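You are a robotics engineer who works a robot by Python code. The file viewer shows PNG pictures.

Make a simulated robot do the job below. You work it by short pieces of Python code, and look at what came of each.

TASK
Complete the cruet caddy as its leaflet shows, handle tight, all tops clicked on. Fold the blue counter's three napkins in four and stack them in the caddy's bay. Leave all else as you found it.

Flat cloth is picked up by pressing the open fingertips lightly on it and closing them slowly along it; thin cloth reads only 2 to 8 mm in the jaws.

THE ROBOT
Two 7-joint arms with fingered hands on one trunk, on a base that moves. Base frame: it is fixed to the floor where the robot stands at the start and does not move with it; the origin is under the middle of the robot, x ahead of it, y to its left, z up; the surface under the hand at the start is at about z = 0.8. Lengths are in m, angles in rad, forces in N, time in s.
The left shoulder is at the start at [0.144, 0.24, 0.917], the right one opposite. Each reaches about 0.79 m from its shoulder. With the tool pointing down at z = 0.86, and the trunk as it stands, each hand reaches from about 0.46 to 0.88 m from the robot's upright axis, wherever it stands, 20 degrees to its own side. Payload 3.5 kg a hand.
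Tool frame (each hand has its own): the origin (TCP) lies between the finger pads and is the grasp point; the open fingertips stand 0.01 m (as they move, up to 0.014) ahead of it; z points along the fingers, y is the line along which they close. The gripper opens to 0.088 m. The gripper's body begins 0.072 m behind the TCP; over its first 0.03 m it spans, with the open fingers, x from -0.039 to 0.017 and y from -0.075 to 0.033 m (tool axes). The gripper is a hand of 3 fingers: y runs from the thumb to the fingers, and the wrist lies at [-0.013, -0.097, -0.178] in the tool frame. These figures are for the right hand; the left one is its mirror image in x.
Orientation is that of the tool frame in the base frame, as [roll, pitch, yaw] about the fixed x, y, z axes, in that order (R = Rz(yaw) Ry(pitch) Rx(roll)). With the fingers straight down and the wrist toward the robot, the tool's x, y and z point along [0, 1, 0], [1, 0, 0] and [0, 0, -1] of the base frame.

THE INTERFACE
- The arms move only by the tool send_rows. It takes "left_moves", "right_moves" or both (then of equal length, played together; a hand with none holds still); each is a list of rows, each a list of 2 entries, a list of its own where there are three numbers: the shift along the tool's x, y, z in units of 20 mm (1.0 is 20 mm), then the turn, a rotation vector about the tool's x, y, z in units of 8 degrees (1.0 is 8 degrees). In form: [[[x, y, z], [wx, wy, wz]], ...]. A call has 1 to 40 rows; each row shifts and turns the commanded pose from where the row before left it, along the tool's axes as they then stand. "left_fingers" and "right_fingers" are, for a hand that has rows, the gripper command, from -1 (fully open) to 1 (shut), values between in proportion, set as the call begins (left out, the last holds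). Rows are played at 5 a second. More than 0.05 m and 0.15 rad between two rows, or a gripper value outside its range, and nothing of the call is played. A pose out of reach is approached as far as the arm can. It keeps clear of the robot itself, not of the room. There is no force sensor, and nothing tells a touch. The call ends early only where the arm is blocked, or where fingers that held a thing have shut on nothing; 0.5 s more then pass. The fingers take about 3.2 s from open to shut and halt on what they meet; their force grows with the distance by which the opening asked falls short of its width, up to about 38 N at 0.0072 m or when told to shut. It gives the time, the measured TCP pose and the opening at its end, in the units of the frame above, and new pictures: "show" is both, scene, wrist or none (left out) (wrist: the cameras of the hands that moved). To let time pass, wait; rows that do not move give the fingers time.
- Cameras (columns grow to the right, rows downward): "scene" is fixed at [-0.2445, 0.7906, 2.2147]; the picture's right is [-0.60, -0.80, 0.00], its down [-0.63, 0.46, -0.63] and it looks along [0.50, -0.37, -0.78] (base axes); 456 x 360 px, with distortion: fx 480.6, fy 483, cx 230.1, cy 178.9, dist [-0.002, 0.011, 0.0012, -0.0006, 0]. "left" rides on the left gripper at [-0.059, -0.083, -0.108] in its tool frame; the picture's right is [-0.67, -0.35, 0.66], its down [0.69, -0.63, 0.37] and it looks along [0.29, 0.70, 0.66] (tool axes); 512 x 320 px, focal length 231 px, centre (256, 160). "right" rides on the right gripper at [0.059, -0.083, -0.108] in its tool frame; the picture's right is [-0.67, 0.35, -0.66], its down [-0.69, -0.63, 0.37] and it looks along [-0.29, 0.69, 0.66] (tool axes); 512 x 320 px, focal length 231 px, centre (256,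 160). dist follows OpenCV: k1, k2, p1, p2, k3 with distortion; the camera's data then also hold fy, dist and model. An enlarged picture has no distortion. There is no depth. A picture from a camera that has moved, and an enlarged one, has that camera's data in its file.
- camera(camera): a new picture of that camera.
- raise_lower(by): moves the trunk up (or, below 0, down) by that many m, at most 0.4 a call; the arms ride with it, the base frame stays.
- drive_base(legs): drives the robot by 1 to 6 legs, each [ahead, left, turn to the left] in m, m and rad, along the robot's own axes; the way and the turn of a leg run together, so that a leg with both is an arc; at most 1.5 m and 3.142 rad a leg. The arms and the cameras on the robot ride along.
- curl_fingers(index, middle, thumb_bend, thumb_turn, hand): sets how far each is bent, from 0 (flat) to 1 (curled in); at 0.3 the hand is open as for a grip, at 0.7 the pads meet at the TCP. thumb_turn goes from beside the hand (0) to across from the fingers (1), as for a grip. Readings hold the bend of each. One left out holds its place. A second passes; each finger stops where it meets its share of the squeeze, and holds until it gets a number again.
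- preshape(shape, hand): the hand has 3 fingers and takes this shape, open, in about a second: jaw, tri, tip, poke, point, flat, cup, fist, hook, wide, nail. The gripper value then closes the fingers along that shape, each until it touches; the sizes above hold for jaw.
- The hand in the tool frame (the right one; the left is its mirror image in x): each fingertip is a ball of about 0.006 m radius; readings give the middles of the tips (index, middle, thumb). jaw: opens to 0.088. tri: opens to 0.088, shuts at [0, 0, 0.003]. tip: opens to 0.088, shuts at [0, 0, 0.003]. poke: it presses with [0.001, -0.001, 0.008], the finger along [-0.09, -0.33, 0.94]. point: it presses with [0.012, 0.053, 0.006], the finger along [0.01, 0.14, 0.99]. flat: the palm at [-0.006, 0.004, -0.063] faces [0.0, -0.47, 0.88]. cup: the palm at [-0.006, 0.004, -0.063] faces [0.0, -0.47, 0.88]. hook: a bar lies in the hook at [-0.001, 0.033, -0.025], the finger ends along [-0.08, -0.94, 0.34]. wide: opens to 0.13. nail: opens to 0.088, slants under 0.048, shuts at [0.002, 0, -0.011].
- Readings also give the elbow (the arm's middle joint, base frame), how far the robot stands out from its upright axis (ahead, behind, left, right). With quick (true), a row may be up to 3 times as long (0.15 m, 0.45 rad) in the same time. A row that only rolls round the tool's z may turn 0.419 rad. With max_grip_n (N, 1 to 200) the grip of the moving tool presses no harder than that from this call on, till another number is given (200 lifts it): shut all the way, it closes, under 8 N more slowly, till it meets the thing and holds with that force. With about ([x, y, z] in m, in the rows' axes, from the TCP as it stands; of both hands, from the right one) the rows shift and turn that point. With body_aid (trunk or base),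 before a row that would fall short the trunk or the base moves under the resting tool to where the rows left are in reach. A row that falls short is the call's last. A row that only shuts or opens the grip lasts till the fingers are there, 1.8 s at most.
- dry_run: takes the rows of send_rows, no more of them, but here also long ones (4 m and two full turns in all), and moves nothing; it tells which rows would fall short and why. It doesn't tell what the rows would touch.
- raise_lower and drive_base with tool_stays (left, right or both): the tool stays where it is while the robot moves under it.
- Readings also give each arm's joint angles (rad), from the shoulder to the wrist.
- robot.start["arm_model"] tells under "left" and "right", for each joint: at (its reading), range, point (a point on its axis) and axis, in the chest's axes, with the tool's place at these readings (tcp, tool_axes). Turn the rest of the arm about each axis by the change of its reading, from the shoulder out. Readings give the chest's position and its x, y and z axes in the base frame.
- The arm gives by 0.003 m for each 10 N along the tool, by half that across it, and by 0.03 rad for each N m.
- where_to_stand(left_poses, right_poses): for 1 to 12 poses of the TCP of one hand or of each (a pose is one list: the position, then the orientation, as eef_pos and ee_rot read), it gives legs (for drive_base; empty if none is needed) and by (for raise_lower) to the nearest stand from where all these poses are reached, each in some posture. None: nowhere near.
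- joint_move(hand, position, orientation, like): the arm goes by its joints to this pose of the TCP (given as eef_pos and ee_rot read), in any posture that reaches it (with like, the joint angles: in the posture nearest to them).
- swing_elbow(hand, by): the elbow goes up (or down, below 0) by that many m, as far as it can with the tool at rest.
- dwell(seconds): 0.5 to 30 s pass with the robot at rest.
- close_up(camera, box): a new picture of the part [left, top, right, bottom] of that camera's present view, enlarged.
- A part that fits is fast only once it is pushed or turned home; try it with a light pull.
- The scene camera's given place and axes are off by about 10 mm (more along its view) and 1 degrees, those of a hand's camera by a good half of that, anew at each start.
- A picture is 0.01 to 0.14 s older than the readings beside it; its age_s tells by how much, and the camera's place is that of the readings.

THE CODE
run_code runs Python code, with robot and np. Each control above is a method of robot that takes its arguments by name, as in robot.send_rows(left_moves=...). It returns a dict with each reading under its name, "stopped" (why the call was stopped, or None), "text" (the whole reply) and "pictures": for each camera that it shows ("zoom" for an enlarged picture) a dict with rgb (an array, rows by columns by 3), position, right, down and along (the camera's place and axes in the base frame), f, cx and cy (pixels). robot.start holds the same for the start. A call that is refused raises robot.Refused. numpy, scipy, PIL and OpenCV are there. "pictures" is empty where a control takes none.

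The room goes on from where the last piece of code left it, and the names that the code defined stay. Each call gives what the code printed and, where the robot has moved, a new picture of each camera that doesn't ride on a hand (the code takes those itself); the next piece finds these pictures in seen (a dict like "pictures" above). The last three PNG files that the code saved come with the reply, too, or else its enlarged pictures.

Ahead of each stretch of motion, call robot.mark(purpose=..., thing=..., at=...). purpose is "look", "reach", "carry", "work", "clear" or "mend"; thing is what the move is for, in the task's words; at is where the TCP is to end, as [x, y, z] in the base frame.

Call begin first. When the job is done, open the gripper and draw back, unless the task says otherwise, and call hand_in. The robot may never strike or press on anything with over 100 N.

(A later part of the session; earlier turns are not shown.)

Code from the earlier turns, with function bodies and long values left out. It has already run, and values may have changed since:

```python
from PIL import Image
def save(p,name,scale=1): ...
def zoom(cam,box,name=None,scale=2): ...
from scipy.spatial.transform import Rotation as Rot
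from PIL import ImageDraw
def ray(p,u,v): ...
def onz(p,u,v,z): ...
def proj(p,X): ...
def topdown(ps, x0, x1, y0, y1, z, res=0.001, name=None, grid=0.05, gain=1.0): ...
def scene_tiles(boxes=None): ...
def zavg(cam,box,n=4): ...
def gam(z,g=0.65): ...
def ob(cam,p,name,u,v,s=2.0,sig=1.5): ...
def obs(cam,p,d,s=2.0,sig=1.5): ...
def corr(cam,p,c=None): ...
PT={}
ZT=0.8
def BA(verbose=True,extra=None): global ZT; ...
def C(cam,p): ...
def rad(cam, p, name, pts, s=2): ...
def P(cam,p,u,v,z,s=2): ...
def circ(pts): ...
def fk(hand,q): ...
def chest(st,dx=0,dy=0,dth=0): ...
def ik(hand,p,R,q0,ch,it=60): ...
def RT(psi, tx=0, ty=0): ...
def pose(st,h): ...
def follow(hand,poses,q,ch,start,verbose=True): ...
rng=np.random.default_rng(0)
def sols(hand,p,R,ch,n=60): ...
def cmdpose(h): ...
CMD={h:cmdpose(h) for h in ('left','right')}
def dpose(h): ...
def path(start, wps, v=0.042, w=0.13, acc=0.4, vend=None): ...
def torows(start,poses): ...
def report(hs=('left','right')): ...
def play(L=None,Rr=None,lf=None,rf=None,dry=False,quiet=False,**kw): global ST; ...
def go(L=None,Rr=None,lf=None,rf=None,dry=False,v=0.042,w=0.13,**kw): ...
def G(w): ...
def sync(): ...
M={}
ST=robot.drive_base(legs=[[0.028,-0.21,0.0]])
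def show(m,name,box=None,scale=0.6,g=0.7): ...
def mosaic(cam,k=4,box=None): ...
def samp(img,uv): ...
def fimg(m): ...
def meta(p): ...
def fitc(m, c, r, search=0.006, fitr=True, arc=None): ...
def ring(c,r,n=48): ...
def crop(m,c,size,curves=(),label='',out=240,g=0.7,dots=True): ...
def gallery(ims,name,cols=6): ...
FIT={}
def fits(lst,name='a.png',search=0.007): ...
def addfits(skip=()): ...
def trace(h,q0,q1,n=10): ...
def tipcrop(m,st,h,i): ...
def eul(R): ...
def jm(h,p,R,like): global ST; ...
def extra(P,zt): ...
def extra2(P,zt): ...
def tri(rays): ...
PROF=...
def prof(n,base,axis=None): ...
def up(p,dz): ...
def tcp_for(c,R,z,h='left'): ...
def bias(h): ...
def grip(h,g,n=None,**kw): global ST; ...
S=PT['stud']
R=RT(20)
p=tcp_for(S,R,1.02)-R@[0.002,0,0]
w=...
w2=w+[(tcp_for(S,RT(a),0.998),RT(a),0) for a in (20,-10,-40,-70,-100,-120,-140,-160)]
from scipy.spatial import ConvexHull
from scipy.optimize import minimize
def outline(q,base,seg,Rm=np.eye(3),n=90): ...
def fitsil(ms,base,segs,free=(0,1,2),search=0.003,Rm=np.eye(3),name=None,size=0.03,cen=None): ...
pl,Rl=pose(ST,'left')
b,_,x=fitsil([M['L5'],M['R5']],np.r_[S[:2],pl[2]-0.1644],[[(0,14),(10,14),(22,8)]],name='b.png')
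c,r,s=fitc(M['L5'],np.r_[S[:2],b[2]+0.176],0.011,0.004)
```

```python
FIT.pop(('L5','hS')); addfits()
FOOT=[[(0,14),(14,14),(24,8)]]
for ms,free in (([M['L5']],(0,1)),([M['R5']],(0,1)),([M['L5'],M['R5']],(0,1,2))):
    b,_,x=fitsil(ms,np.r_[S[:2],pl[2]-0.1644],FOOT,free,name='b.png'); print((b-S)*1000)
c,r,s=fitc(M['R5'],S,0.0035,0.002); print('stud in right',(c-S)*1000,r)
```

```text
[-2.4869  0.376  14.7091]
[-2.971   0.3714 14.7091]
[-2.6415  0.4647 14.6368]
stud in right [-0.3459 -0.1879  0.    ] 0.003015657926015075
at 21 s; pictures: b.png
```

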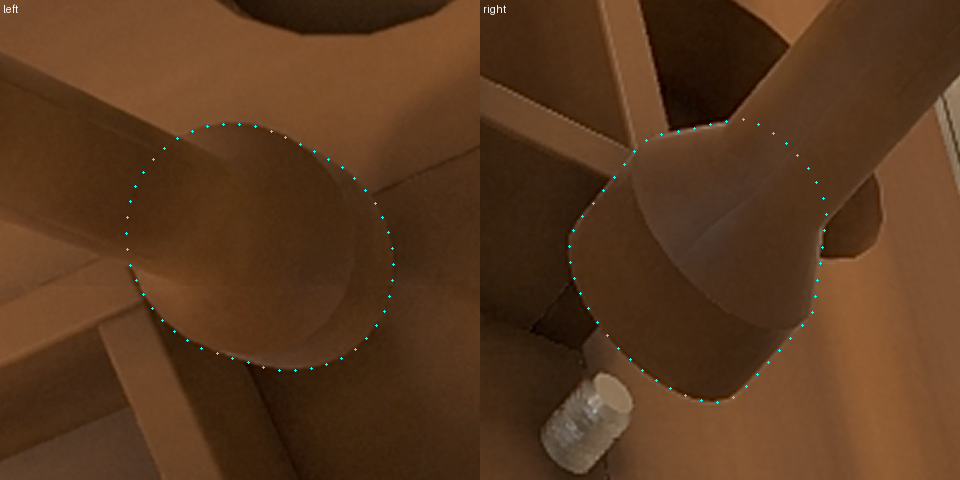

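```python
foot=b.copy(); top=np.array([0.5333,-0.3349,1.0319]); ax=(top-foot)/np.linalg.norm(top-foot)
dR=Rot.from_rotvec(np.cross(ax,[0,0,1.])).as_matrix()
pc,Rc=CMD['left']
tgt=foot+np.array([0.0024,-0.001,0])
p1=tgt+dR@(pc-foot); R1=dR@Rc
go(L=[(up(p1,-0.008),R1,0.003,0.006),(up(p1,-0.0205),R1,0,0.004)])
def rlook(name='a.png',box=(180,30,260,90)):
    z=zoom('right',box); z['cam']='right'; save(gam(z),name,2); return z
z=rlook()
b,_,x=fitsil([z],np.r_[S[:2],0.836],FOOT,(2,),search=0.006); print('foot z over deck',(b[2]-0.8286)*1000)
```

```text
STOPPED clock: 23.1
left_eef_pos: [0.5356, -0.3385, 1.0004]
left_ee_rot: [3.134, 0.003, 1.92]
left_grip_width: 0.0044
left_shape: jaw
left_bend: [0.71, 0.71, 0.68, 1.0]
left_fingertips: [[-0.0049, 0.0036, 0.002], [0.0107, 0.0056, 0.0024], [0.002, -0.0032, -0.0001]]
left_joint angles: [2.789, 0.367, -1.477, 1.279, 2.48, -2.22, 2.564]
left_elbow: [0.395, -0.074, 1.148]
right_eef_pos: [0.4805, -0.5708, 0.9385]
right_ee_rot: [-3.138, 0.003, 2.533]
right_grip_width: 0.0878
right_shape: jaw
right_bend: [0.3, 0.3, 0.3, 0.97]
right_fingertips: [[0.0048, 0.049, 0.0018], [-0.0089, 0.05, 0.0031], [0.0003, -0.05,
t 23.1 stopped stopped in row 5 (left hand): the held thing left the tool; the commanded pose is now the measured one
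left [ 0.5356 -0.3385  1.0004] psi 20.0 w 0.0044 meas-cmd [-0.8  0.   0.2] [ 0.06 -0.    0.03] q [2.789, 0.367, -1.477, 1.279, 2.48, -2.22, 2.564] el [0.395, -0.074, 1.148]
foot z over deck 7.912202646769728
at 23 s; pictures: scene, a.png
```

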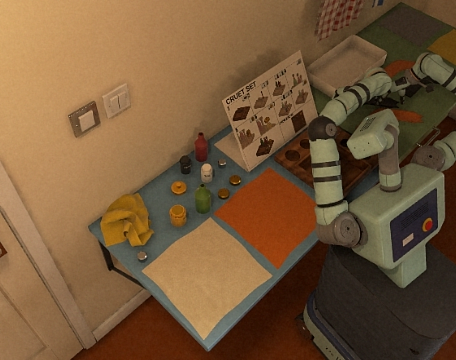

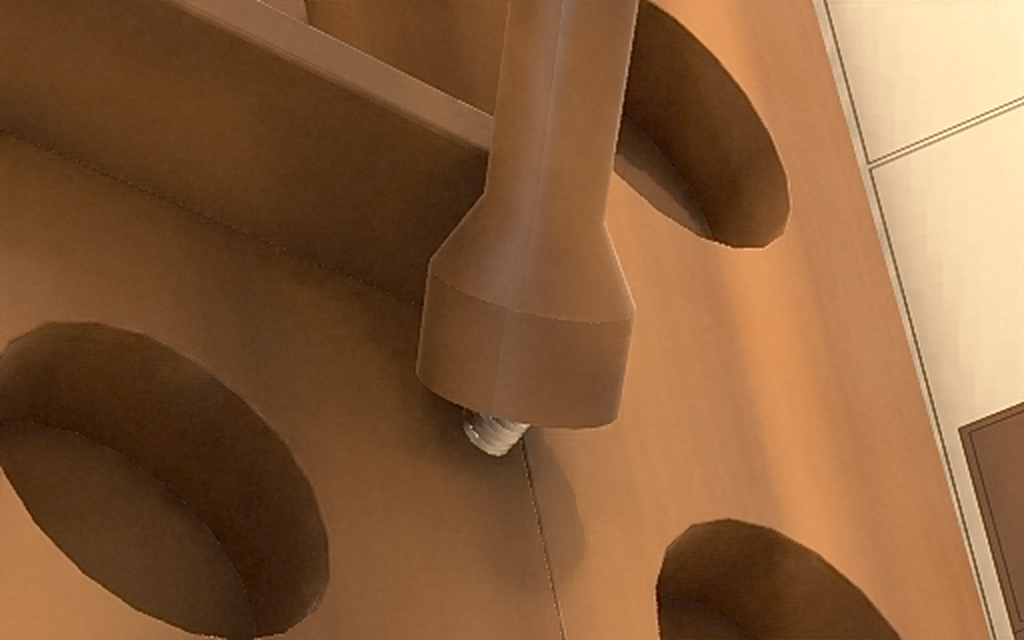

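```python
M['L6']=mosaic('left',4); M['R6']=mosaic('right',4,(0,0,3,2)); M['S6']=mosaic('scene',6,(228,60,2,3))
show(M['L6'],'a.png'); show(M['R6'],'b.png',scale=0.8); show(M['S6'],'c.png',scale=0.9)
```

```text
at 23 s; pictures: a.png, b.png, c.png
```

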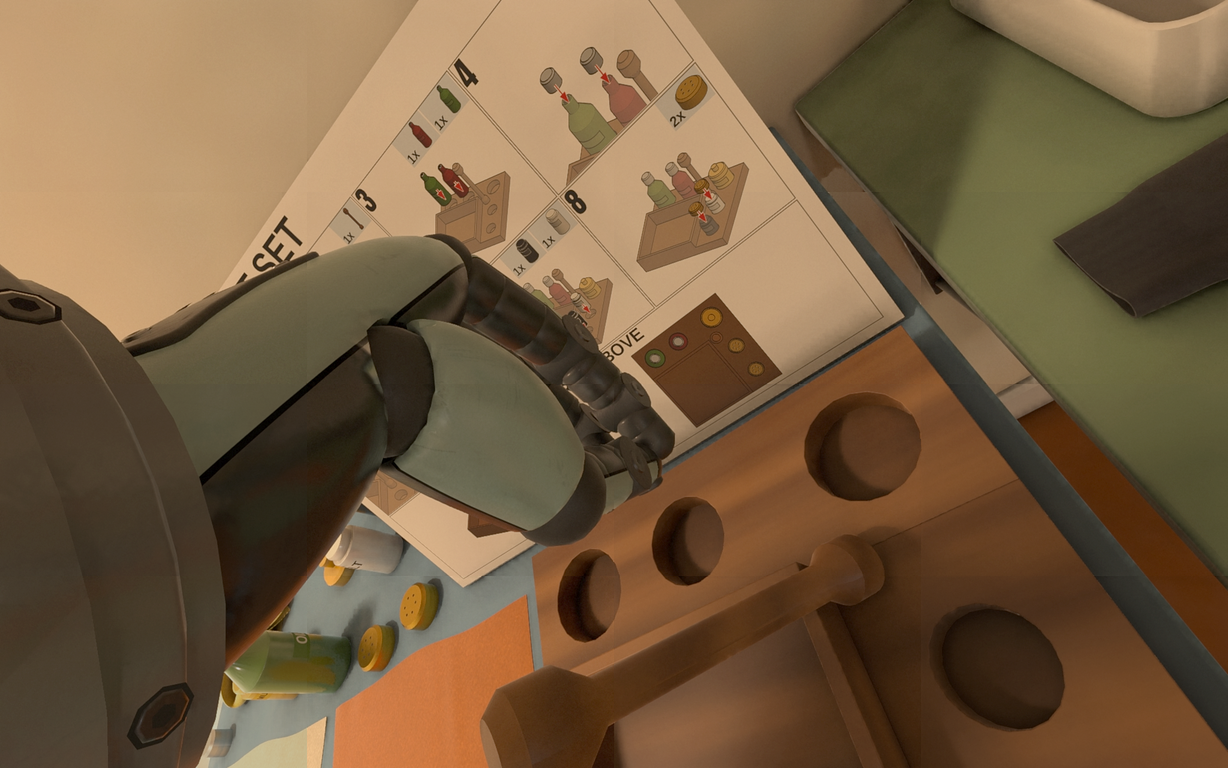

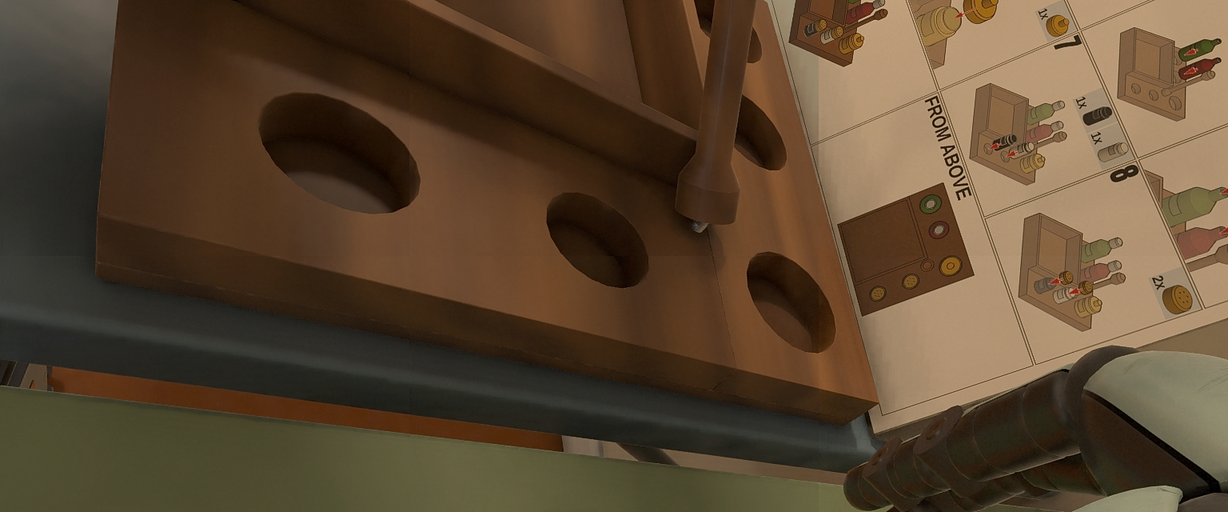

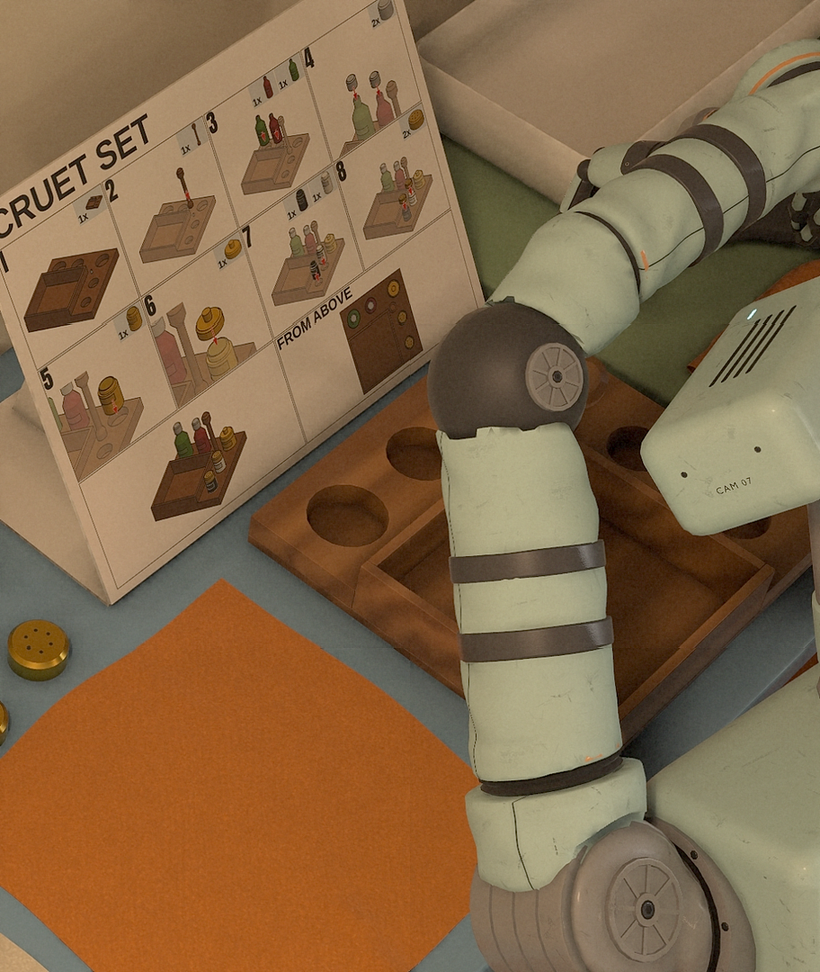

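```python
HSEG=[[(0,14),(14,14),(24,8)],[(24,8),(138,8)],[(138,8),(150,17),(168,17),(176,11)]]
# rough: ray to the top face's centre, at 0.176 from the foot
q=corr('left',meta(M['L6'])); o,d=ray(q,487/0.6,745/0.6); f0=np.array([0.534,-0.333,0.842])
ts=np.linspace(0.05,0.3,500); e=np.abs(np.linalg.norm(o+ts[:,None]*d-f0,axis=1)-0.176)
for i in range(1,499):
    if e[i]<e[i-1] and e[i]<e[i+1]: T=o+ts[i]*d; print(T,e[i])
ax=(T-f0)/np.linalg.norm(T-f0); v=np.cross([0,0,1.],ax); Rm=Rot.from_rotvec(v/np.linalg.norm(v)*np.arccos(ax[2])).as_matrix()
for it in range(2):
    f0,Rm,x=fitsil([M['L6'],M['R6']],f0,HSEG,(0,1,2,3,4),0.003,Rm,'a.png',0.10); print(f0,Rm[:,2],x)
ax=Rm[:,2]; print('tilt',np.degrees(np.arccos(ax[2])),'heading',np.degrees(np.arctan2(ax[1],ax[0])),'knob',f0+0.16*ax)
fits({'L6':['hM','hR','hG'],'R6':['hM','hS','hP']},'b.png',0.003); FIT.clear()
```

```text
[ 0.4748 -0.2663  0.9938] 5.635862135791592e-05
[ 0.4774 -0.2008  0.9434] 1.5649385317506592e-05
[ 0.5327 -0.3357  0.8413] [-0.3269  0.7363  0.5925] [-1.33 -2.65 -0.75  2.56 -0.94]
[ 0.5345 -0.3379  0.8368] [-0.3316  0.7078  0.6237] [ 1.87 -2.29 -4.45  4.68 -0.78]
tilt 51.41106588418955 heading 115.103892407175 knob [ 0.4815 -0.2247  0.9366]
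at 23 s; pictures: a.png, b.png
```

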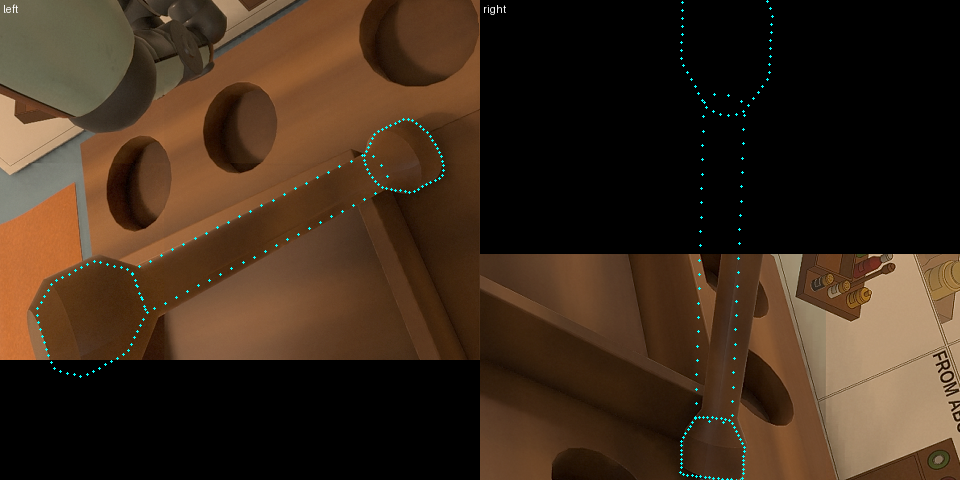

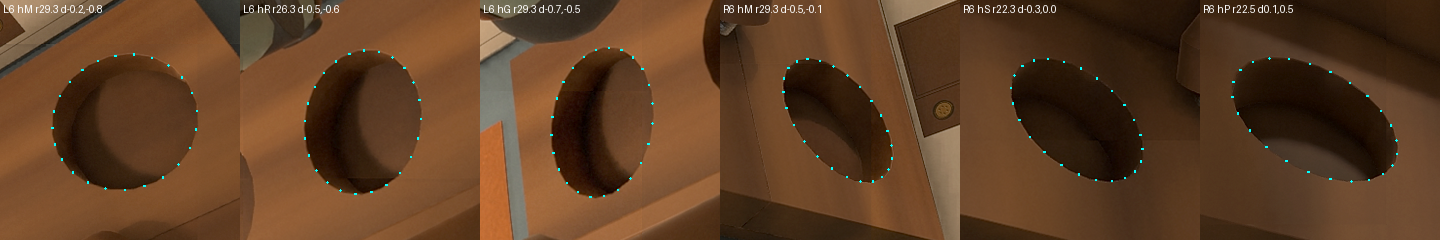

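```python
qL=corr('left',meta(M['L6'])); qR=corr('right',meta(M['R6']))
nL=np.cross(ray(qL,815/0.6,583/0.6)[1],ray(qL,605/0.6,690/0.6)[1]); nR=np.cross(ray(qR,714/0.8,150/0.8)[1],ray(qR,736/0.8,2/0.8)[1])
ax=np.cross(nL,nR); ax/=np.linalg.norm(ax); ax*=np.sign(ax[2]); print(ax)
f0=tri([ray(qL,862/0.6,562/0.6),ray(qR,706/0.8,212/0.8)])[0]; print(f0)
v=np.cross([0,0,1.],ax); Rm=Rot.from_rotvec(v/np.linalg.norm(v)*np.arccos(ax[2])).as_matrix()
for it in range(3):
    f0,Rm,x=fitsil([M['L6'],M['R6']],f0,HSEG,(0,1,2,3,4),0.002,Rm,'a.png',0.10); print(f0,Rm[:,2],x)
ax=Rm[:,2]; print('tilt',np.degrees(np.arccos(ax[2])),'heading',np.degrees(np.arctan2(ax[1],ax[0])),'knob',f0+0.16*ax)
gallery([crop(M['S6'],f0+0.1*ax,0.1,[f0+np.outer(np.linspace(0,0.176,12),ax)],out=600)],'b.png')
```

```text
[-0.3423  0.4453  0.8274]
[ 0.5326 -0.3378  0.8411]
[ 0.5336 -0.3351  0.8388] [-0.3503  0.4628  0.8143] [ 1.03  2.71 -2.36 -2.14 -0.98]
[ 0.5338 -0.335   0.8382] [-0.3508  0.4712  0.8092] [ 0.19  0.08 -0.61 -1.03 -0.07]
[ 0.5338 -0.335   0.8381] [-0.3509  0.4712  0.8092] [ 0.01  0.02 -0.01  0.   -0.  ]
tilt 35.97815998451046 heading 126.67320262711581 knob [ 0.4777 -0.2596  0.9676]
at 23 s; pictures: a.png, b.png
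```

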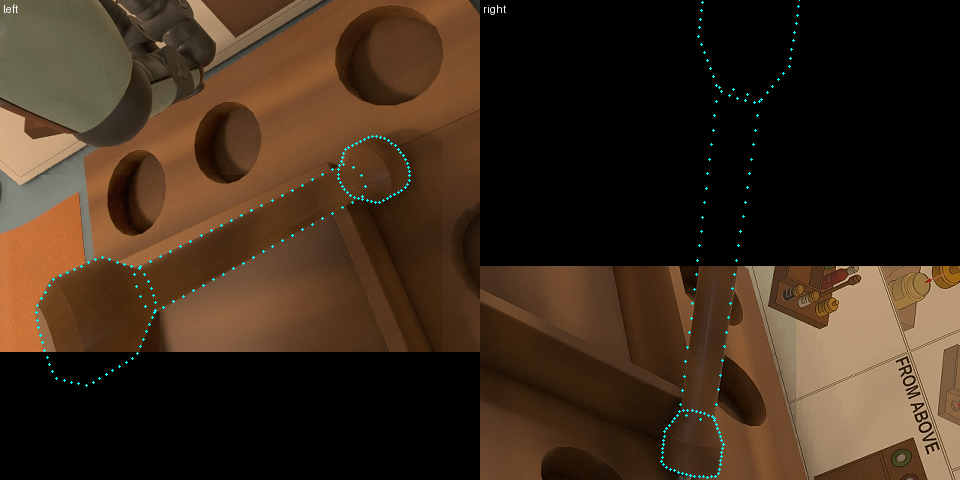

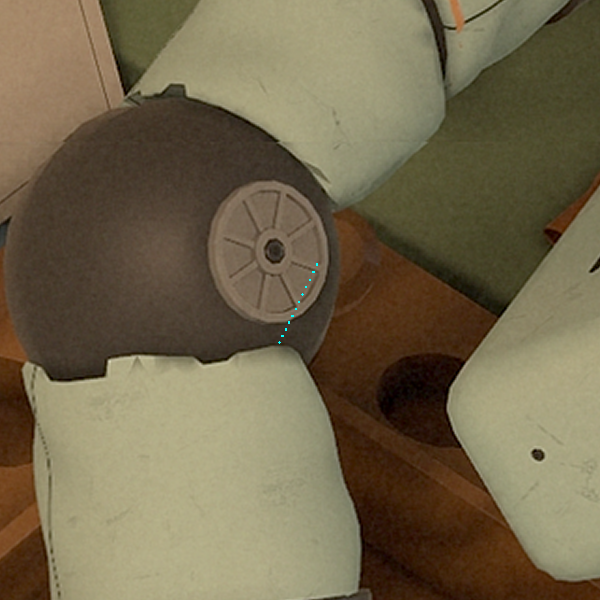

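```python
v=np.cross([0,0,1.],ax); Rtilt=Rot.from_rotvec(v/np.linalg.norm(v)*np.arccos(ax[2])).as_matrix()
def regrasp(psi,xo=0.0015):
    R=Rtilt@RT(psi); p=f0+0.163*ax-R@[xo,0,0]
    return p,R
for psi in (20,0,-20,-40):
    p,R=regrasp(psi)
    w=[(up(CMD['left'][0],0.03),None,0.02),(p+0.06*ax,R,0.02),(p,R,0,0.012)]
    Ru=RT(20); pu=f0+[0,0,0.163]-Ru@[0.0015,0,0]
    print(psi,p+R@[0.013,-0.097,-0.178]); go(L=w+[(pu,Ru)],dry=True)
```

```text
20 [ 0.3235 -0.2026  1.0913]
18 rows; ["left hand would fall short: row 4, 5, 6, 7, 8, 9, 10, 11, 15, 16, 17, 18 (row 4: the arm would meet the robot's body; short by 0.016 m and 0.07 rad; another posture of the arm reaches the last pose; with body_aid the robot looks for a place from which the rows are in reach)"]
0 [ 0.3248 -0.1731  1.0746]
20 rows; ["left hand would fall short: row 4, 5, 6, 7, 8, 9, 10, 11, 12, 16, 17, 18, 19, 20 (row 4: the arm would meet the robot's body; short by 0.01 m and 0.052 rad; another posture of the arm reaches the last pose; with body_aid the robot looks for a place from which the rows are in reach)"]
-20 [ 0.3369 -0.1437  1.0628]
23 rows; ["left hand would fall short: row 5, 6, 7, 8, 9, 10, 11, 12, 13, 18, 19, 20, 21, 22 (row 5: the arm would meet the robot's body; short by 0.019 m and 0.122 rad; another posture of the arm reaches the last pose; with body_aid the robot looks for a place from which the rows are in reach)"]
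-40 [ 0.3583 -0.118   1.0571]
27 rows; ["left hand would fall short: row 5, 6, 7, 8, 9, 10, 11, 12, 13, 14, 15, 21, 22, 23, 24, 25, 26 (row 5: the arm would meet the robot's body; short by 0.01 m and 0.087 rad; another posture of the arm reaches the last pose; with body_aid the robot looks for a place from which the rows are in reach)"]
at 23 s; pictures: scene
```

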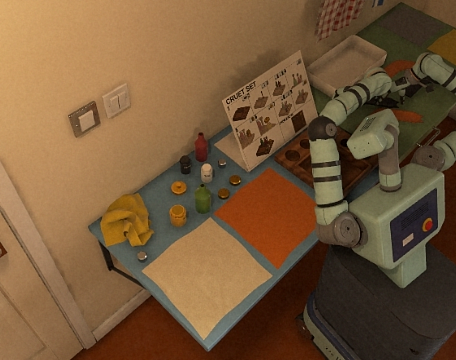

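```python
for psi in (-55,-70,-85,-100,-120,-143):
    p,R=regrasp(psi)
    w=[(np.array([0.525,-0.31,1.04]),RT(psi*0.6),0.03),(p+0.045*ax,R,0.02),(p,R,0,0.012)]
    print(psi,p+R@[0.013,-0.097,-0.178]); go(L=w,dry=True)
    for pe in (-40,0):
        Ru=RT(pe); pu=f0+[0,0,0.163]-Ru@[0.0015,0,0]
        go(L=w+[(f0+[0,0,0.163],RT(psi),0.03),(pu,Ru)],dry=True)
```

```text
-55 [ 0.3789 -0.103   1.0573]
18 rows; ["left hand would fall short: row 11, 12, 13, 14, 15, 16, 17, 18 (row 11: the arm would meet the robot's body; short by 0.017 m and 0.122 rad; another posture of the arm reaches the last pose; with body_aid the robot looks for a place from which the rows are in reach)"]
26 rows; ["left hand would fall short: row 10, 11, 12, 13, 14, 15, 16, 17, 23 (row 10: the arm would meet the robot's body; short by 0.008 m and 0.052 rad; another posture of the arm reaches the last pose; with body_aid the robot looks for a place from which the rows are in reach)"]
32 rows; ["left hand would fall short: row 10, 11, 12, 13, 14, 15, 16, 17, 23, 25, 26, 27, 28, 29, 30, 31 (row 10: the arm would meet the robot's body; short by 0.004 m and 0.035 rad; another posture of the arm reaches the last pose; with body_aid the robot looks for a place from which the rows are in reach)"]
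-70 [ 0.402  -0.0929  1.0614]
19 rows; ["left hand would fall short: row 11, 12, 13, 14, 15, 16, 17, 18, 19 (row 11: the arm would meet the robot's body; short by 0.003 m and 0.017 rad; another posture of the arm reaches the last pose; with body_aid the robot looks for a place from which the rows are in reach)"]
30 rows; ["left hand would fall short: row 12, 13, 14, 15, 16, 17, 18, 19, 25 (row 12: the arm would meet the robot's body; short by 0.016 m and 0.122 rad; another posture of the arm reaches the last pose; with body_aid the robot looks for a place from which the rows are in reach)"]
35 rows; ["left hand would fall short: row 12, 13, 14, 15, 16, 17, 18, 19, 24, 25, 29, 31, 32, 33, 34 (row 12: the arm would meet the robot's body; short by 0.017 m and 0.122 rad; another posture of the arm reaches the last pose; with body_aid the robot looks for a place from which the rows are in reach)"]
-85 [ 0.4259 -0.0884  1.0691]
21 rows; ['every row is in reach']
34 rows; ['every row is in reach']
39 rows; ['every row is in reach']
-100 [ 0.4489 -0.0897  1.0799]
23 rows; ['every row is in reach']
37 rows; ['every row is in reach']
43 rows; ['every row is in reach']
-120 [ 0.4758 -0.1003  1.0977]
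25 rows; ['every row is in reach']
43 rows; ['every row is in reach']
48 rows; ['every row is in reach']
-143 [ 0.4973 -0.1235  1.1205]
28 rows; ['every row is in reach']
48 rows; ['every row is in reach']
54 rows; ['every row is in reach']
at 23 s; pictures: scene
```

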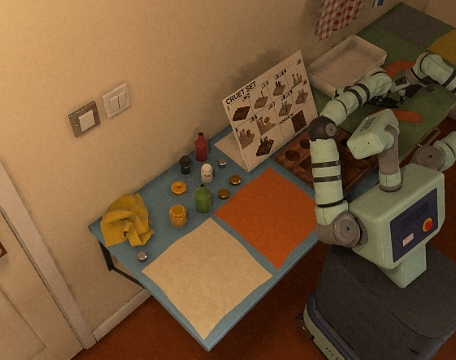

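```python
p,R=regrasp(-90)
w=[(np.array([0.525,-0.31,1.04]),RT(-50),0.03),(p+0.04*ax,R,0.02)]
ps=path(CMD['left'],w)
def dseg(X): 
    t=np.clip((X-f0)@ax,0,0.176); return np.linalg.norm(X-f0-t*ax)
print(min(dseg(a+b@np.array(t)) for a,b in ps for t in ([0,0,0.003],[0,0.036,0.003],[0,-0.036,0.003],[-0.059,-0.083,-0.108],[0,-0.05,-0.06])))
robot.mark(purpose='mend',thing='caddy handle',at=[float(a) for a in p])
go(L=w,lf=G(0.06))
M['L7']=mosaic('left',4,(128,80,3,3)); M['R7']=mosaic('right',4,(128,0,2,1))
f1,Rm1,x=fitsil([M['L7'],M['R7']],f0,HSEG,(0,1,2,3,4),0.002,Rm,'a.png',0.10); print(f1,Rm1[:,2],x,'knob',f1+0.16*Rm1[:,2])
c=f1+0.16*Rm1[:,2]; gallery([crop(M['L7'],c,0.06,[f1+(ring([0,0,h/1000],r/1000,40))@Rm1.T for h,r in PROF['handle']],out=700)],'b.png')
```

```text
0.023148445967309635
t 27.6 stopped None
left [ 0.4607 -0.2394  1.0014] psi -96.0 w 0.0618 meas-cmd [-0.5  0.1 -0.5] [-0.19  0.07 -0.05] q [1.663, 0.6, -0.206, 2.274, 1.906, -1.738, 0.616] el [0.482, 0.087, 0.874]
[ 0.5338 -0.3341  0.838 ] [-0.3525  0.4419  0.8249] [ 0.01  0.92 -0.14  3.59 -0.2 ] knob [ 0.4774 -0.2634  0.97  ]
at 28 s; pictures: scene, a.png, b.png
```

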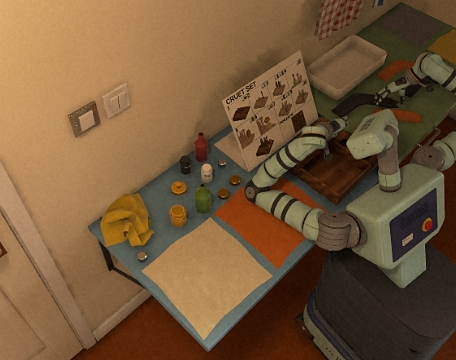

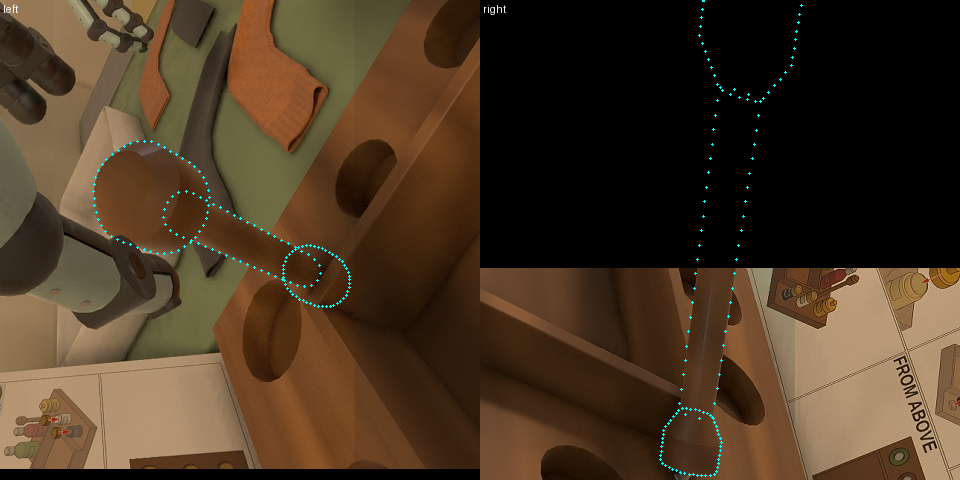

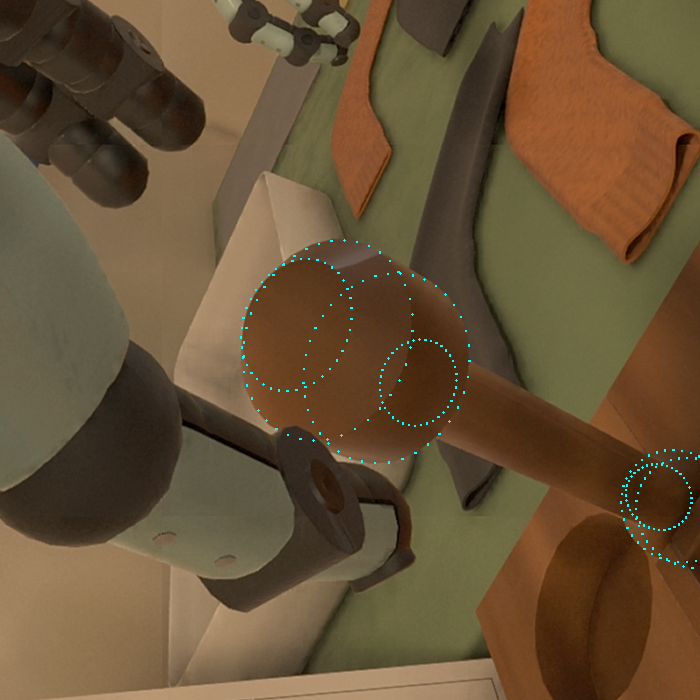

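```python
ch=chest(ST)
def sim(h,poses,q,verbose=2):
    els=[]
    for i,(p,R) in enumerate(poses):
        q,e,el=ik(h,p,R,q,ch); els.append(el)
        if verbose and (i%verbose==0 or i==len(poses)-1): print(i,p.round(3),'e %.3f'%e,q.round(2),el.round(3))
    return q,np.array(els)
q,_=sim('left',ps,[2.789, 0.367, -1.477, 1.279, 2.48, -2.22, 2.564],3)
print(ST['left_joint angles'])
f0,Rm=f1,Rm1; ax=Rm[:,2]; v=np.cross([0,0,1.],ax); Rtilt=Rot.from_rotvec(v/np.linalg.norm(v)*np.arccos(ax[2])).as_matrix()
p,R=regrasp(-90)
q,_=sim('left',path(CMD['left'],[(p,R,0),(f0+[0,0,0.163],RT(-90),0.03),(f0+[0,0,0.163],RT(10))]),ST['left_joint angles'],3)
Image.new('RGB',(8,8)).save('a.png')
```

```text
0 [ 0.536 -0.338  1.001] e 0.000 [ 2.76  0.38 -1.45  1.29  2.44 -2.21  2.53] [ 0.401 -0.072  1.143]
3 [ 0.533 -0.33   1.012] e 0.000 [ 2.64  0.49 -1.25  1.44  2.27 -2.14  2.25] [ 0.428 -0.036  1.125]
6 [ 0.53  -0.321  1.024] e 0.000 [ 2.48  0.55 -1.03  1.53  2.15 -2.08  1.87] [ 0.452 -0.007  1.094]
9 [ 0.526 -0.313  1.036] e 0.000 [ 2.35  0.56 -0.83  1.54  2.14 -2.04  1.47] [0.469 0.007 1.062]
12 [ 0.507 -0.29   1.029] e 0.000 [ 2.14  0.63 -0.62  1.81  2.03 -1.94  1.2 ] [0.485 0.043 1.011]
15 [ 0.481 -0.262  1.014] e 0.000 [ 1.87  0.65 -0.39  2.1   1.91 -1.82  0.91] [0.49  0.075 0.937]
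18 [ 0.463 -0.241  1.003] e 0.000 [ 1.67  0.61 -0.22  2.25  1.9  -1.74  0.62] [0.482 0.086 0.877]
19 [ 0.461 -0.239  1.002] e 0.000 [ 1.65  0.6  -0.2   2.27  1.9  -1.73  0.6 ] [0.481 0.086 0.871]
[1.663, 0.6, -0.206, 2.274, 1.906, -1.738, 0.616]
0 [ 0.465 -0.246  0.993] e 0.000 [ 1.64  0.58 -0.23  2.26  1.87 -1.74  0.58] [0.481 0.08  0.864]
3 [ 0.499 -0.292  0.984] e 0.000 [ 1.83  0.52 -0.42  1.92  1.98 -1.82  0.59] [0.493 0.04  0.913]
6 [ 0.533 -0.334  1.001] e 0.000 [ 2.14  0.41 -0.62  1.36  2.24 -1.98  0.61] [ 0.487 -0.021  0.995]
9 [ 0.534 -0.334  1.001] e 0.000 [ 2.2   0.48 -0.74  1.49  2.1  -1.91  1.  ] [ 0.484 -0.006  1.015]
12 [ 0.534 -0.334  1.001] e 0.000 [ 2.31  0.53 -0.89  1.55  2.04 -1.93  1.44] [ 0.474 -0.003  1.048]
15 [ 0.534 -0.334  1.001] e 0.000 [ 2.47  0.53 -1.08  1.54  2.09 -2.01  1.86] [ 0.455 -0.014  1.088]
18 [ 0.534 -0.334  1.001] e 0.000 [ 2.64  0.48 -1.29  1.45  2.25 -2.1   2.24] [ 0.427 -0.039  1.125]
21 [ 0.534 -0.334  1.001] e 0.000 [ 2.72  0.44 -1.39  1.38  2.36 -2.15  2.4 ] [ 0.412 -0.055  1.139]
at 28 s; pictures: a.png
```

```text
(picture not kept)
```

```python
ST=robot.swing_elbow(hand='left',by=0.07); sync(); report(['left'])
def chk(h,w,v=0.042,w_=0.13):
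    global ch
    ch=chest(ST); ps=path(CMD[h],w,v,w_); q=ST[h+'_joint angles']; els=[];es=[];qs=[]
    for p,R in ps:
        q,e,el=ik(h,p,R,q,ch); els.append(el); es.append(e); qs.append(q)
    els=np.array(els); i=els[:,2].argmin(); print(h,len(ps),'rows; ik err %.3f'%max(es),'lowest elbow',els[i].round(3),'end',els[-1].round(3),'q',q.round(2)); return els[i,2],max(es)
w=[(p-bias('left'),R,0,0.012)]
ez,e=chk('left',w)
if ez>0.89 and go(L=w,dry=True):
    go(L=w,lf=G(0.052))
    pl,Rl=pose(ST,'left'); print('knob in tool',Rl.T@(f0+0.16*ax-pl))
    play([CMD['left']]*6,lf=1.0,max_grip_n=14); print(ST['left_fingertips'])
    M['L8']=mosaic('left',4,(128,80,3,3)); M['R8']=mosaic('right',4,(128,0,2,1))
    f1,Rm1,x=fitsil([M['L8'],M['R8']],f0,HSEG,(0,1,2,3,4),0.002,Rm,'a.png',0.10); pl,Rl=pose(ST,'left')
    print(f1,Rm1[:,2],x,'knob in tool',Rl.T@(f1+0.16*Rm1[:,2]-pl),'axis in tool',Rl.T@Rm1[:,2])
    c=f1+0.16*Rm1[:,2]; gallery([crop(M['L8'],c,0.05,[f1+(ring([0,0,h/1000],r/1000,40))@Rm1.T for h,r in PROF['handle']],out=700)],'b.png')
```

```text
t 28.7 stopped None
left [ 0.4607 -0.2396  1.0017] psi -96.0 w 0.0618 meas-cmd [-0.2 -0.4  1. ] [-0.01  0.03 -0.12] q [1.798, 0.958, -0.469, 2.281, 1.855, -1.239, 0.48] el [0.458, 0.165, 0.945]
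left 4 rows; ik err 0.000 lowest elbow [0.468 0.144 0.925] end [0.468 0.144 0.925] q [ 1.76  0.88 -0.56  2.25  1.74 -1.24  0.45]
4 rows; ['every row is in reach']
t 29.9 stopped None
left [ 0.4754 -0.2619  0.9717] psi -95.6 w 0.0528 meas-cmd [ 0.2 -0.1  0.7] [ 0.01  0.01 -0.19] q [1.78, 0.881, -0.56, 2.255, 1.747, -1.244, 0.471] el [0.468, 0.145, 0.93]
knob in tool [0.0011 0.0004 0.0028]
t 32.4 stopped None
left [ 0.4753 -0.2619  0.9719] psi -95.5 w 0.0266 meas-cmd [ 0.1 -0.1  0.9] [ 0.01  0.01 -0.07] q [1.78, 0.881, -0.56, 2.255, 1.747, -1.244, 0.471] el [0.468, 0.145, 0.93]
[[-0.005, 0.0181, 0.0035], [0.01, 0.0183, 0.0035], [-0.0001, -0.0227, 0.0021]]
[ 0.5337 -0.3334  0.838 ] [-0.3532  0.4412  0.825 ] [-0.06  0.69 -0.02  0.08 -0.08] knob in tool [ 0.0011 -0.0002  0.0026] axis in tool [-0.0014  0.0009 -1.    ]
at 32 s; pictures: scene, a.png, b.png
```

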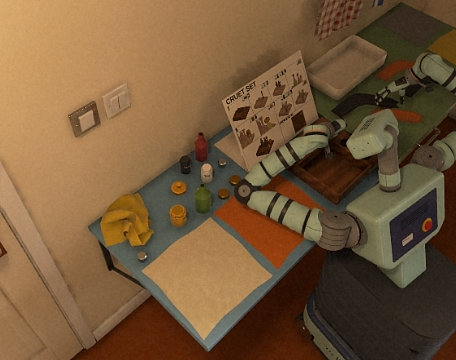

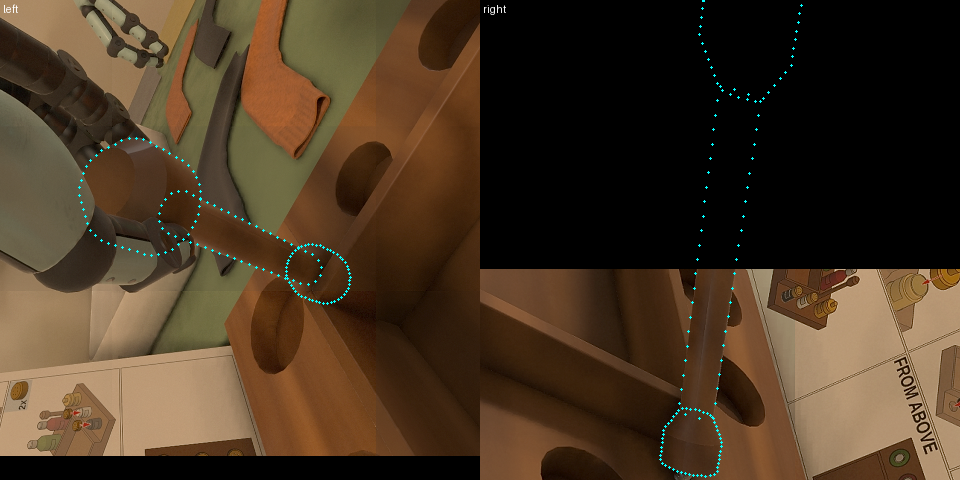

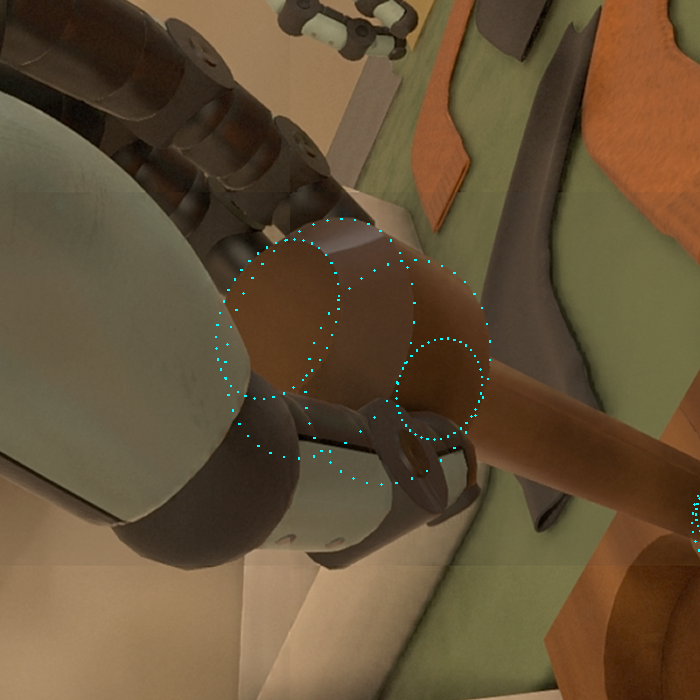

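```python
pl,Rl=pose(ST,'left'); ft=Rl.T@(f1-pl); bz=bias('left')
rv=Rot.from_matrix(Rtilt).as_rotvec()
AX=np.array([0.5339,-0.3345,0.8380])
def at_foot(F,R): return np.array(F)-R@ft
w=[]
for s in np.linspace(0,1,7)[1:]:
    Rr=Rot.from_rotvec(rv*(1-s)).as_matrix()@RT(-90+12*s*s); w.append((at_foot(f1+(AX-f1)*s,Rr)-bz*(1-s),Rr,0.01))
for a in (-60,-40,-20,0,15): w.append((at_foot(AX,RT(a)),RT(a),0.0))
chk('left',w)
if go(L=w,dry=True,w=0.11):
    go(L=w,w=0.11); print(ST['left_fingertips'])
def hstate(name='a.png'):
    ml=mosaic('left',4,(256,160,2,1)); mr=zoom('right',(180,10,276,70)); mr['cam']='right'
    mr=mosaic('right',4,(128,0,1,1))
    b,Rr,x=fitsil([ml,mr],np.r_[S[:2],globals().get('FZ',0.836)],HSEG,(0,1,2,3,4),0.002,np.eye(3),name,0.06,cen=0.04); pl,Rl=pose(ST,'left')
    print('foot-stud',((b-S)[:2]*1000).round(1),'over deck %.1f'%((b[2]-0.8286)*1000),'axis',Rr[:,2],'knob in tool',Rl.T@(b+0.16*Rr[:,2]-pl)); globals()['FZ']=b[2]; return b,Rr
b,Rr=hstate()
```

```text
left 20 rows; ik err 0.000 lowest elbow [0.471 0.138 0.936] end [ 0.374 -0.068  1.172] q [ 2.9   0.41 -1.66  1.33  2.47 -1.93  2.31]
24 rows; ['every row is in reach']
t 37.6 stopped None
left [ 0.5339 -0.3359  1.0016] psi 15.1 w 0.0266 meas-cmd [-0.7 -0.2  1. ] [-0.12 -0.01  0.08] q [2.78, 0.407, -1.461, 1.333, 2.433, -2.155, 2.471] el [0.398, -0.063, 1.15]
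[[-0.005, 0.0181, 0.0035], [0.0093, 0.0188, 0.0032], [-0.0001, -0.0227, 0.0021]]
foot-stud [-1.6 -0.3] over deck 11.0 axis [0.002  0.0014 1.    ] knob in tool [ 0.0014 -0.0006  0.002 ]
at 38 s; pictures: scene, a.png
```

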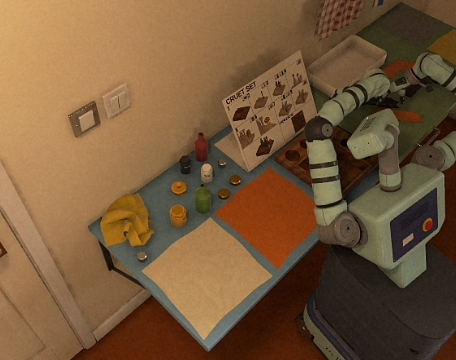

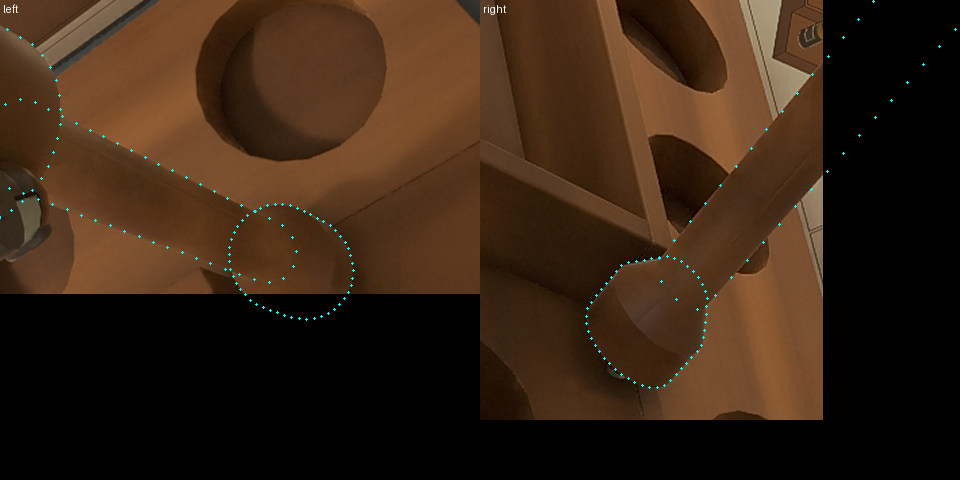

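```python
robot.mark(purpose='work',thing='caddy handle (screw on)',at=[0.534,-0.335,0.992])
pc,Rc=CMD['left']
go(L=[(pc+[0.001,0.0002,-0.003],Rc,0,0.002)]); print(ST['left_fingertips'])
b,Rr=hstate()
```

```text
t 38.6 stopped None
left [ 0.5356 -0.3355  0.9987] psi 15.0 w 0.0264 meas-cmd [ 0.  -0.   1.1] [-0.12 -0.01  0.02] q [2.773, 0.408, -1.461, 1.339, 2.424, -2.15, 2.468] el [0.4, -0.062, 1.148]
[[-0.005, 0.0181, 0.0035], [0.0093, 0.0188, 0.0032], [-0.0009, -0.0227, 0.0031]]
foot-stud [-0.6 -0.5] over deck 8.2 axis [0.0074 0.0008 1.    ] knob in tool [ 0.0007 -0.0006  0.0019]
at 39 s; pictures: scene, a.png
```

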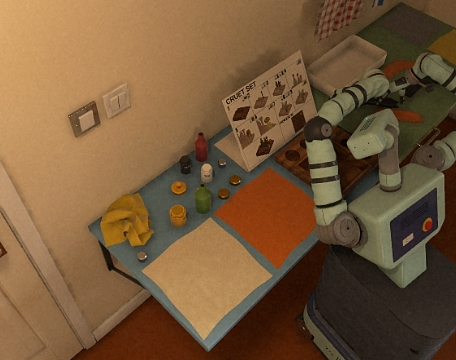

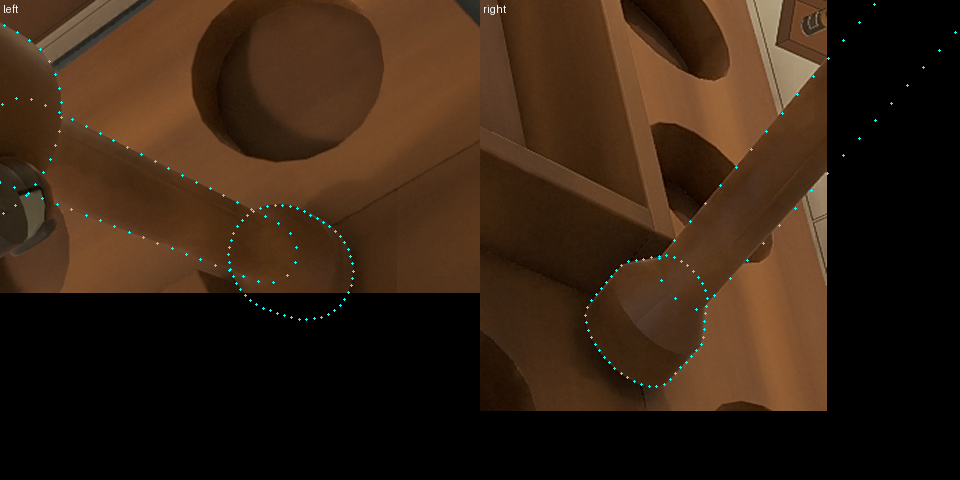

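```python
def turn(h,deg,dz=0,c=None,w=0.13,**kw):
    pc,Rc=CMD[h]; c=np.array(c if c is not None else [0.5339,-0.3350,0]); n=max(2,int(np.ceil(np.radians(abs(deg))/w))+1)
    t=np.arange(1,n+1)/n; wt=np.ones(n); wt[0]=wt[-1]=0.5; t=np.cumsum(wt)/wt.sum(); ps=[]
    for s in t:
        Z_=Rot.from_euler('z',deg*s,degrees=True).as_matrix(); ps.append((c+Z_@(pc-c)+[0,0,dz*s],Z_@Rc))
    return play(ps if h=='left' else None,ps if h=='right' else None,**kw)
turn('left',-35,-0.002); print(ST['left_fingertips'])
b,Rr=hstate()
```

```text
t 40.3 stopped None
left [ 0.5352 -0.3362  0.9969] psi -19.9 w 0.0262 meas-cmd [0.2 0.1 1.3] [-0.19 -0.03  0.13] q [2.505, 0.527, -1.124, 1.539, 2.107, -1.991, 1.901] el [0.45, -0.014, 1.095]
[[-0.005, 0.0181, 0.0035], [0.0093, 0.0188, 0.0032], [-0.0016, -0.0216, 0.0022]]
foot-stud [-1.2 -0.1] over deck 5.7 axis [ 0.0115 -0.0005  0.9999] knob in tool [ 0.0012 -0.0008  0.0026]
at 40 s; pictures: scene, a.png
```

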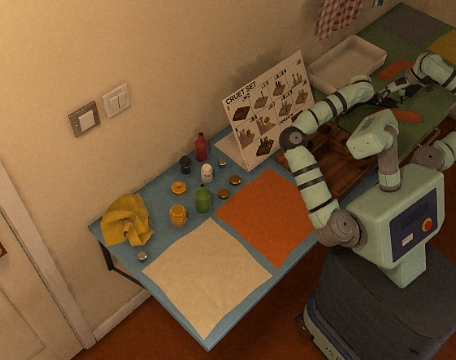

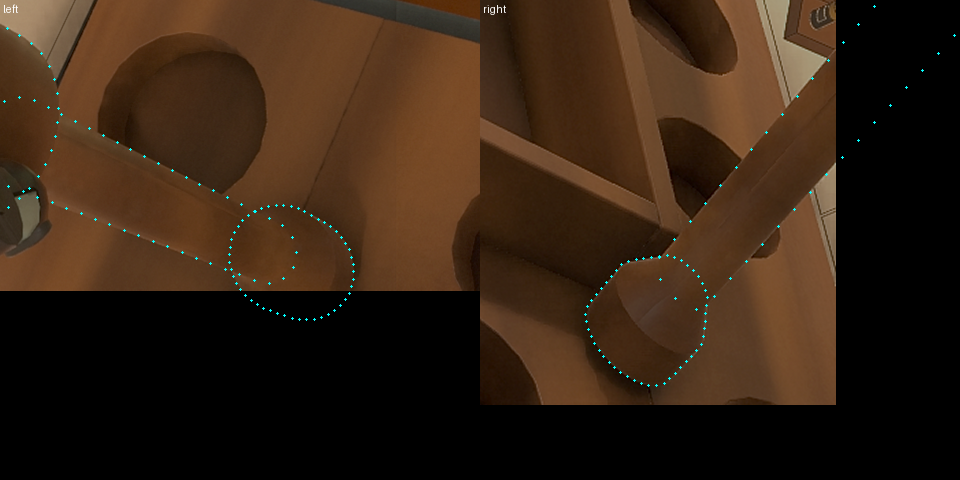

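```python
turn('left',-50,-0.0022,c=[0.5342,-0.3342,0]); print(ST['left_fingertips'])
b,Rr=hstate()
```

```text
t 42.3 stopped None
left [ 0.5332 -0.3362  0.996 ] psi -69.9 w 0.0262 meas-cmd [0.1 0.  2.6] [-0.19 -0.07  0.11] q [2.194, 0.478, -0.735, 1.485, 2.122, -1.885, 0.911] el [0.484, -0.004, 1.012]
[[-0.005, 0.0181, 0.0035], [0.0093, 0.0188, 0.0032], [0.0002, -0.0213, 0.0022]]
foot-stud [-0.7  0.4] over deck 5.2 axis [ 0.0029 -0.0062  1.    ] knob in tool [ 0.0011 -0.0007  0.0022]
at 42 s; pictures: scene, a.png
```

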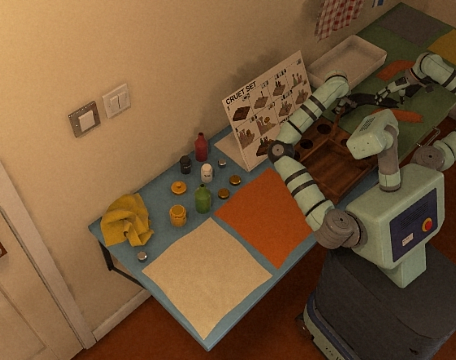

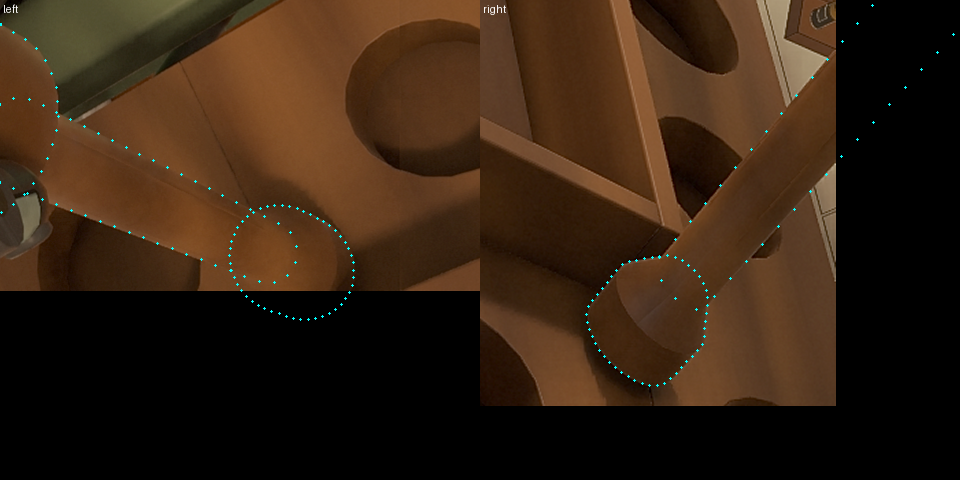

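```python
for a in (-70,-60,-55,-50):
    if turn('left',a,-0.0003,c=[0.5340,-0.3345,0],dry=True): break
turn('left',a,-0.0003,c=[0.5340,-0.3345,0]); print(ST['left_fingertips'])
b,Rr=hstate()
pc,Rc=CMD['left']
go(L=[(pc+[0,0,0.003],Rc,0,0.002)])
b,Rr=hstate('b.png')
```

```text
11 rows; ['every row is in reach']
t 45.2 stopped None
left [ 0.5322 -0.3344  0.9956] psi -137.3 w 0.0262 meas-cmd [ 0.1 -0.2  2.5] [-0.3   0.16  2.67] q [2.243, 0.159, -0.45, 0.81, 2.868, -2.655, 0.113] el [0.464, -0.093, 1.007]
[[-0.0042, 0.0175, 0.0027], [0.0102, 0.0175, 0.0031], [0.0002, -0.0213, 0.0022]]
foot-stud [-0.1  1.3] over deck 4.4 axis [-0.0107 -0.0113  0.9999] knob in tool [0.0007 0.0003 0.0026]
t 45.8 stopped None
left [ 0.5329 -0.3346  0.9962] psi -137.2 w 0.0262 meas-cmd [ 0.8 -0.4  0.1] [-0.13  0.32  2.79] q [2.25, 0.157, -0.452, 0.796, 2.871, -2.656, 0.11] el [0.463, -0.094, 1.009]
foot-stud [-0.3  1.3] over deck 4.4 axis [-0.0081 -0.0113  0.9999] knob in tool [0.0003 0.0005 0.0032]
at 46 s; pictures: scene, a.png, b.png
```

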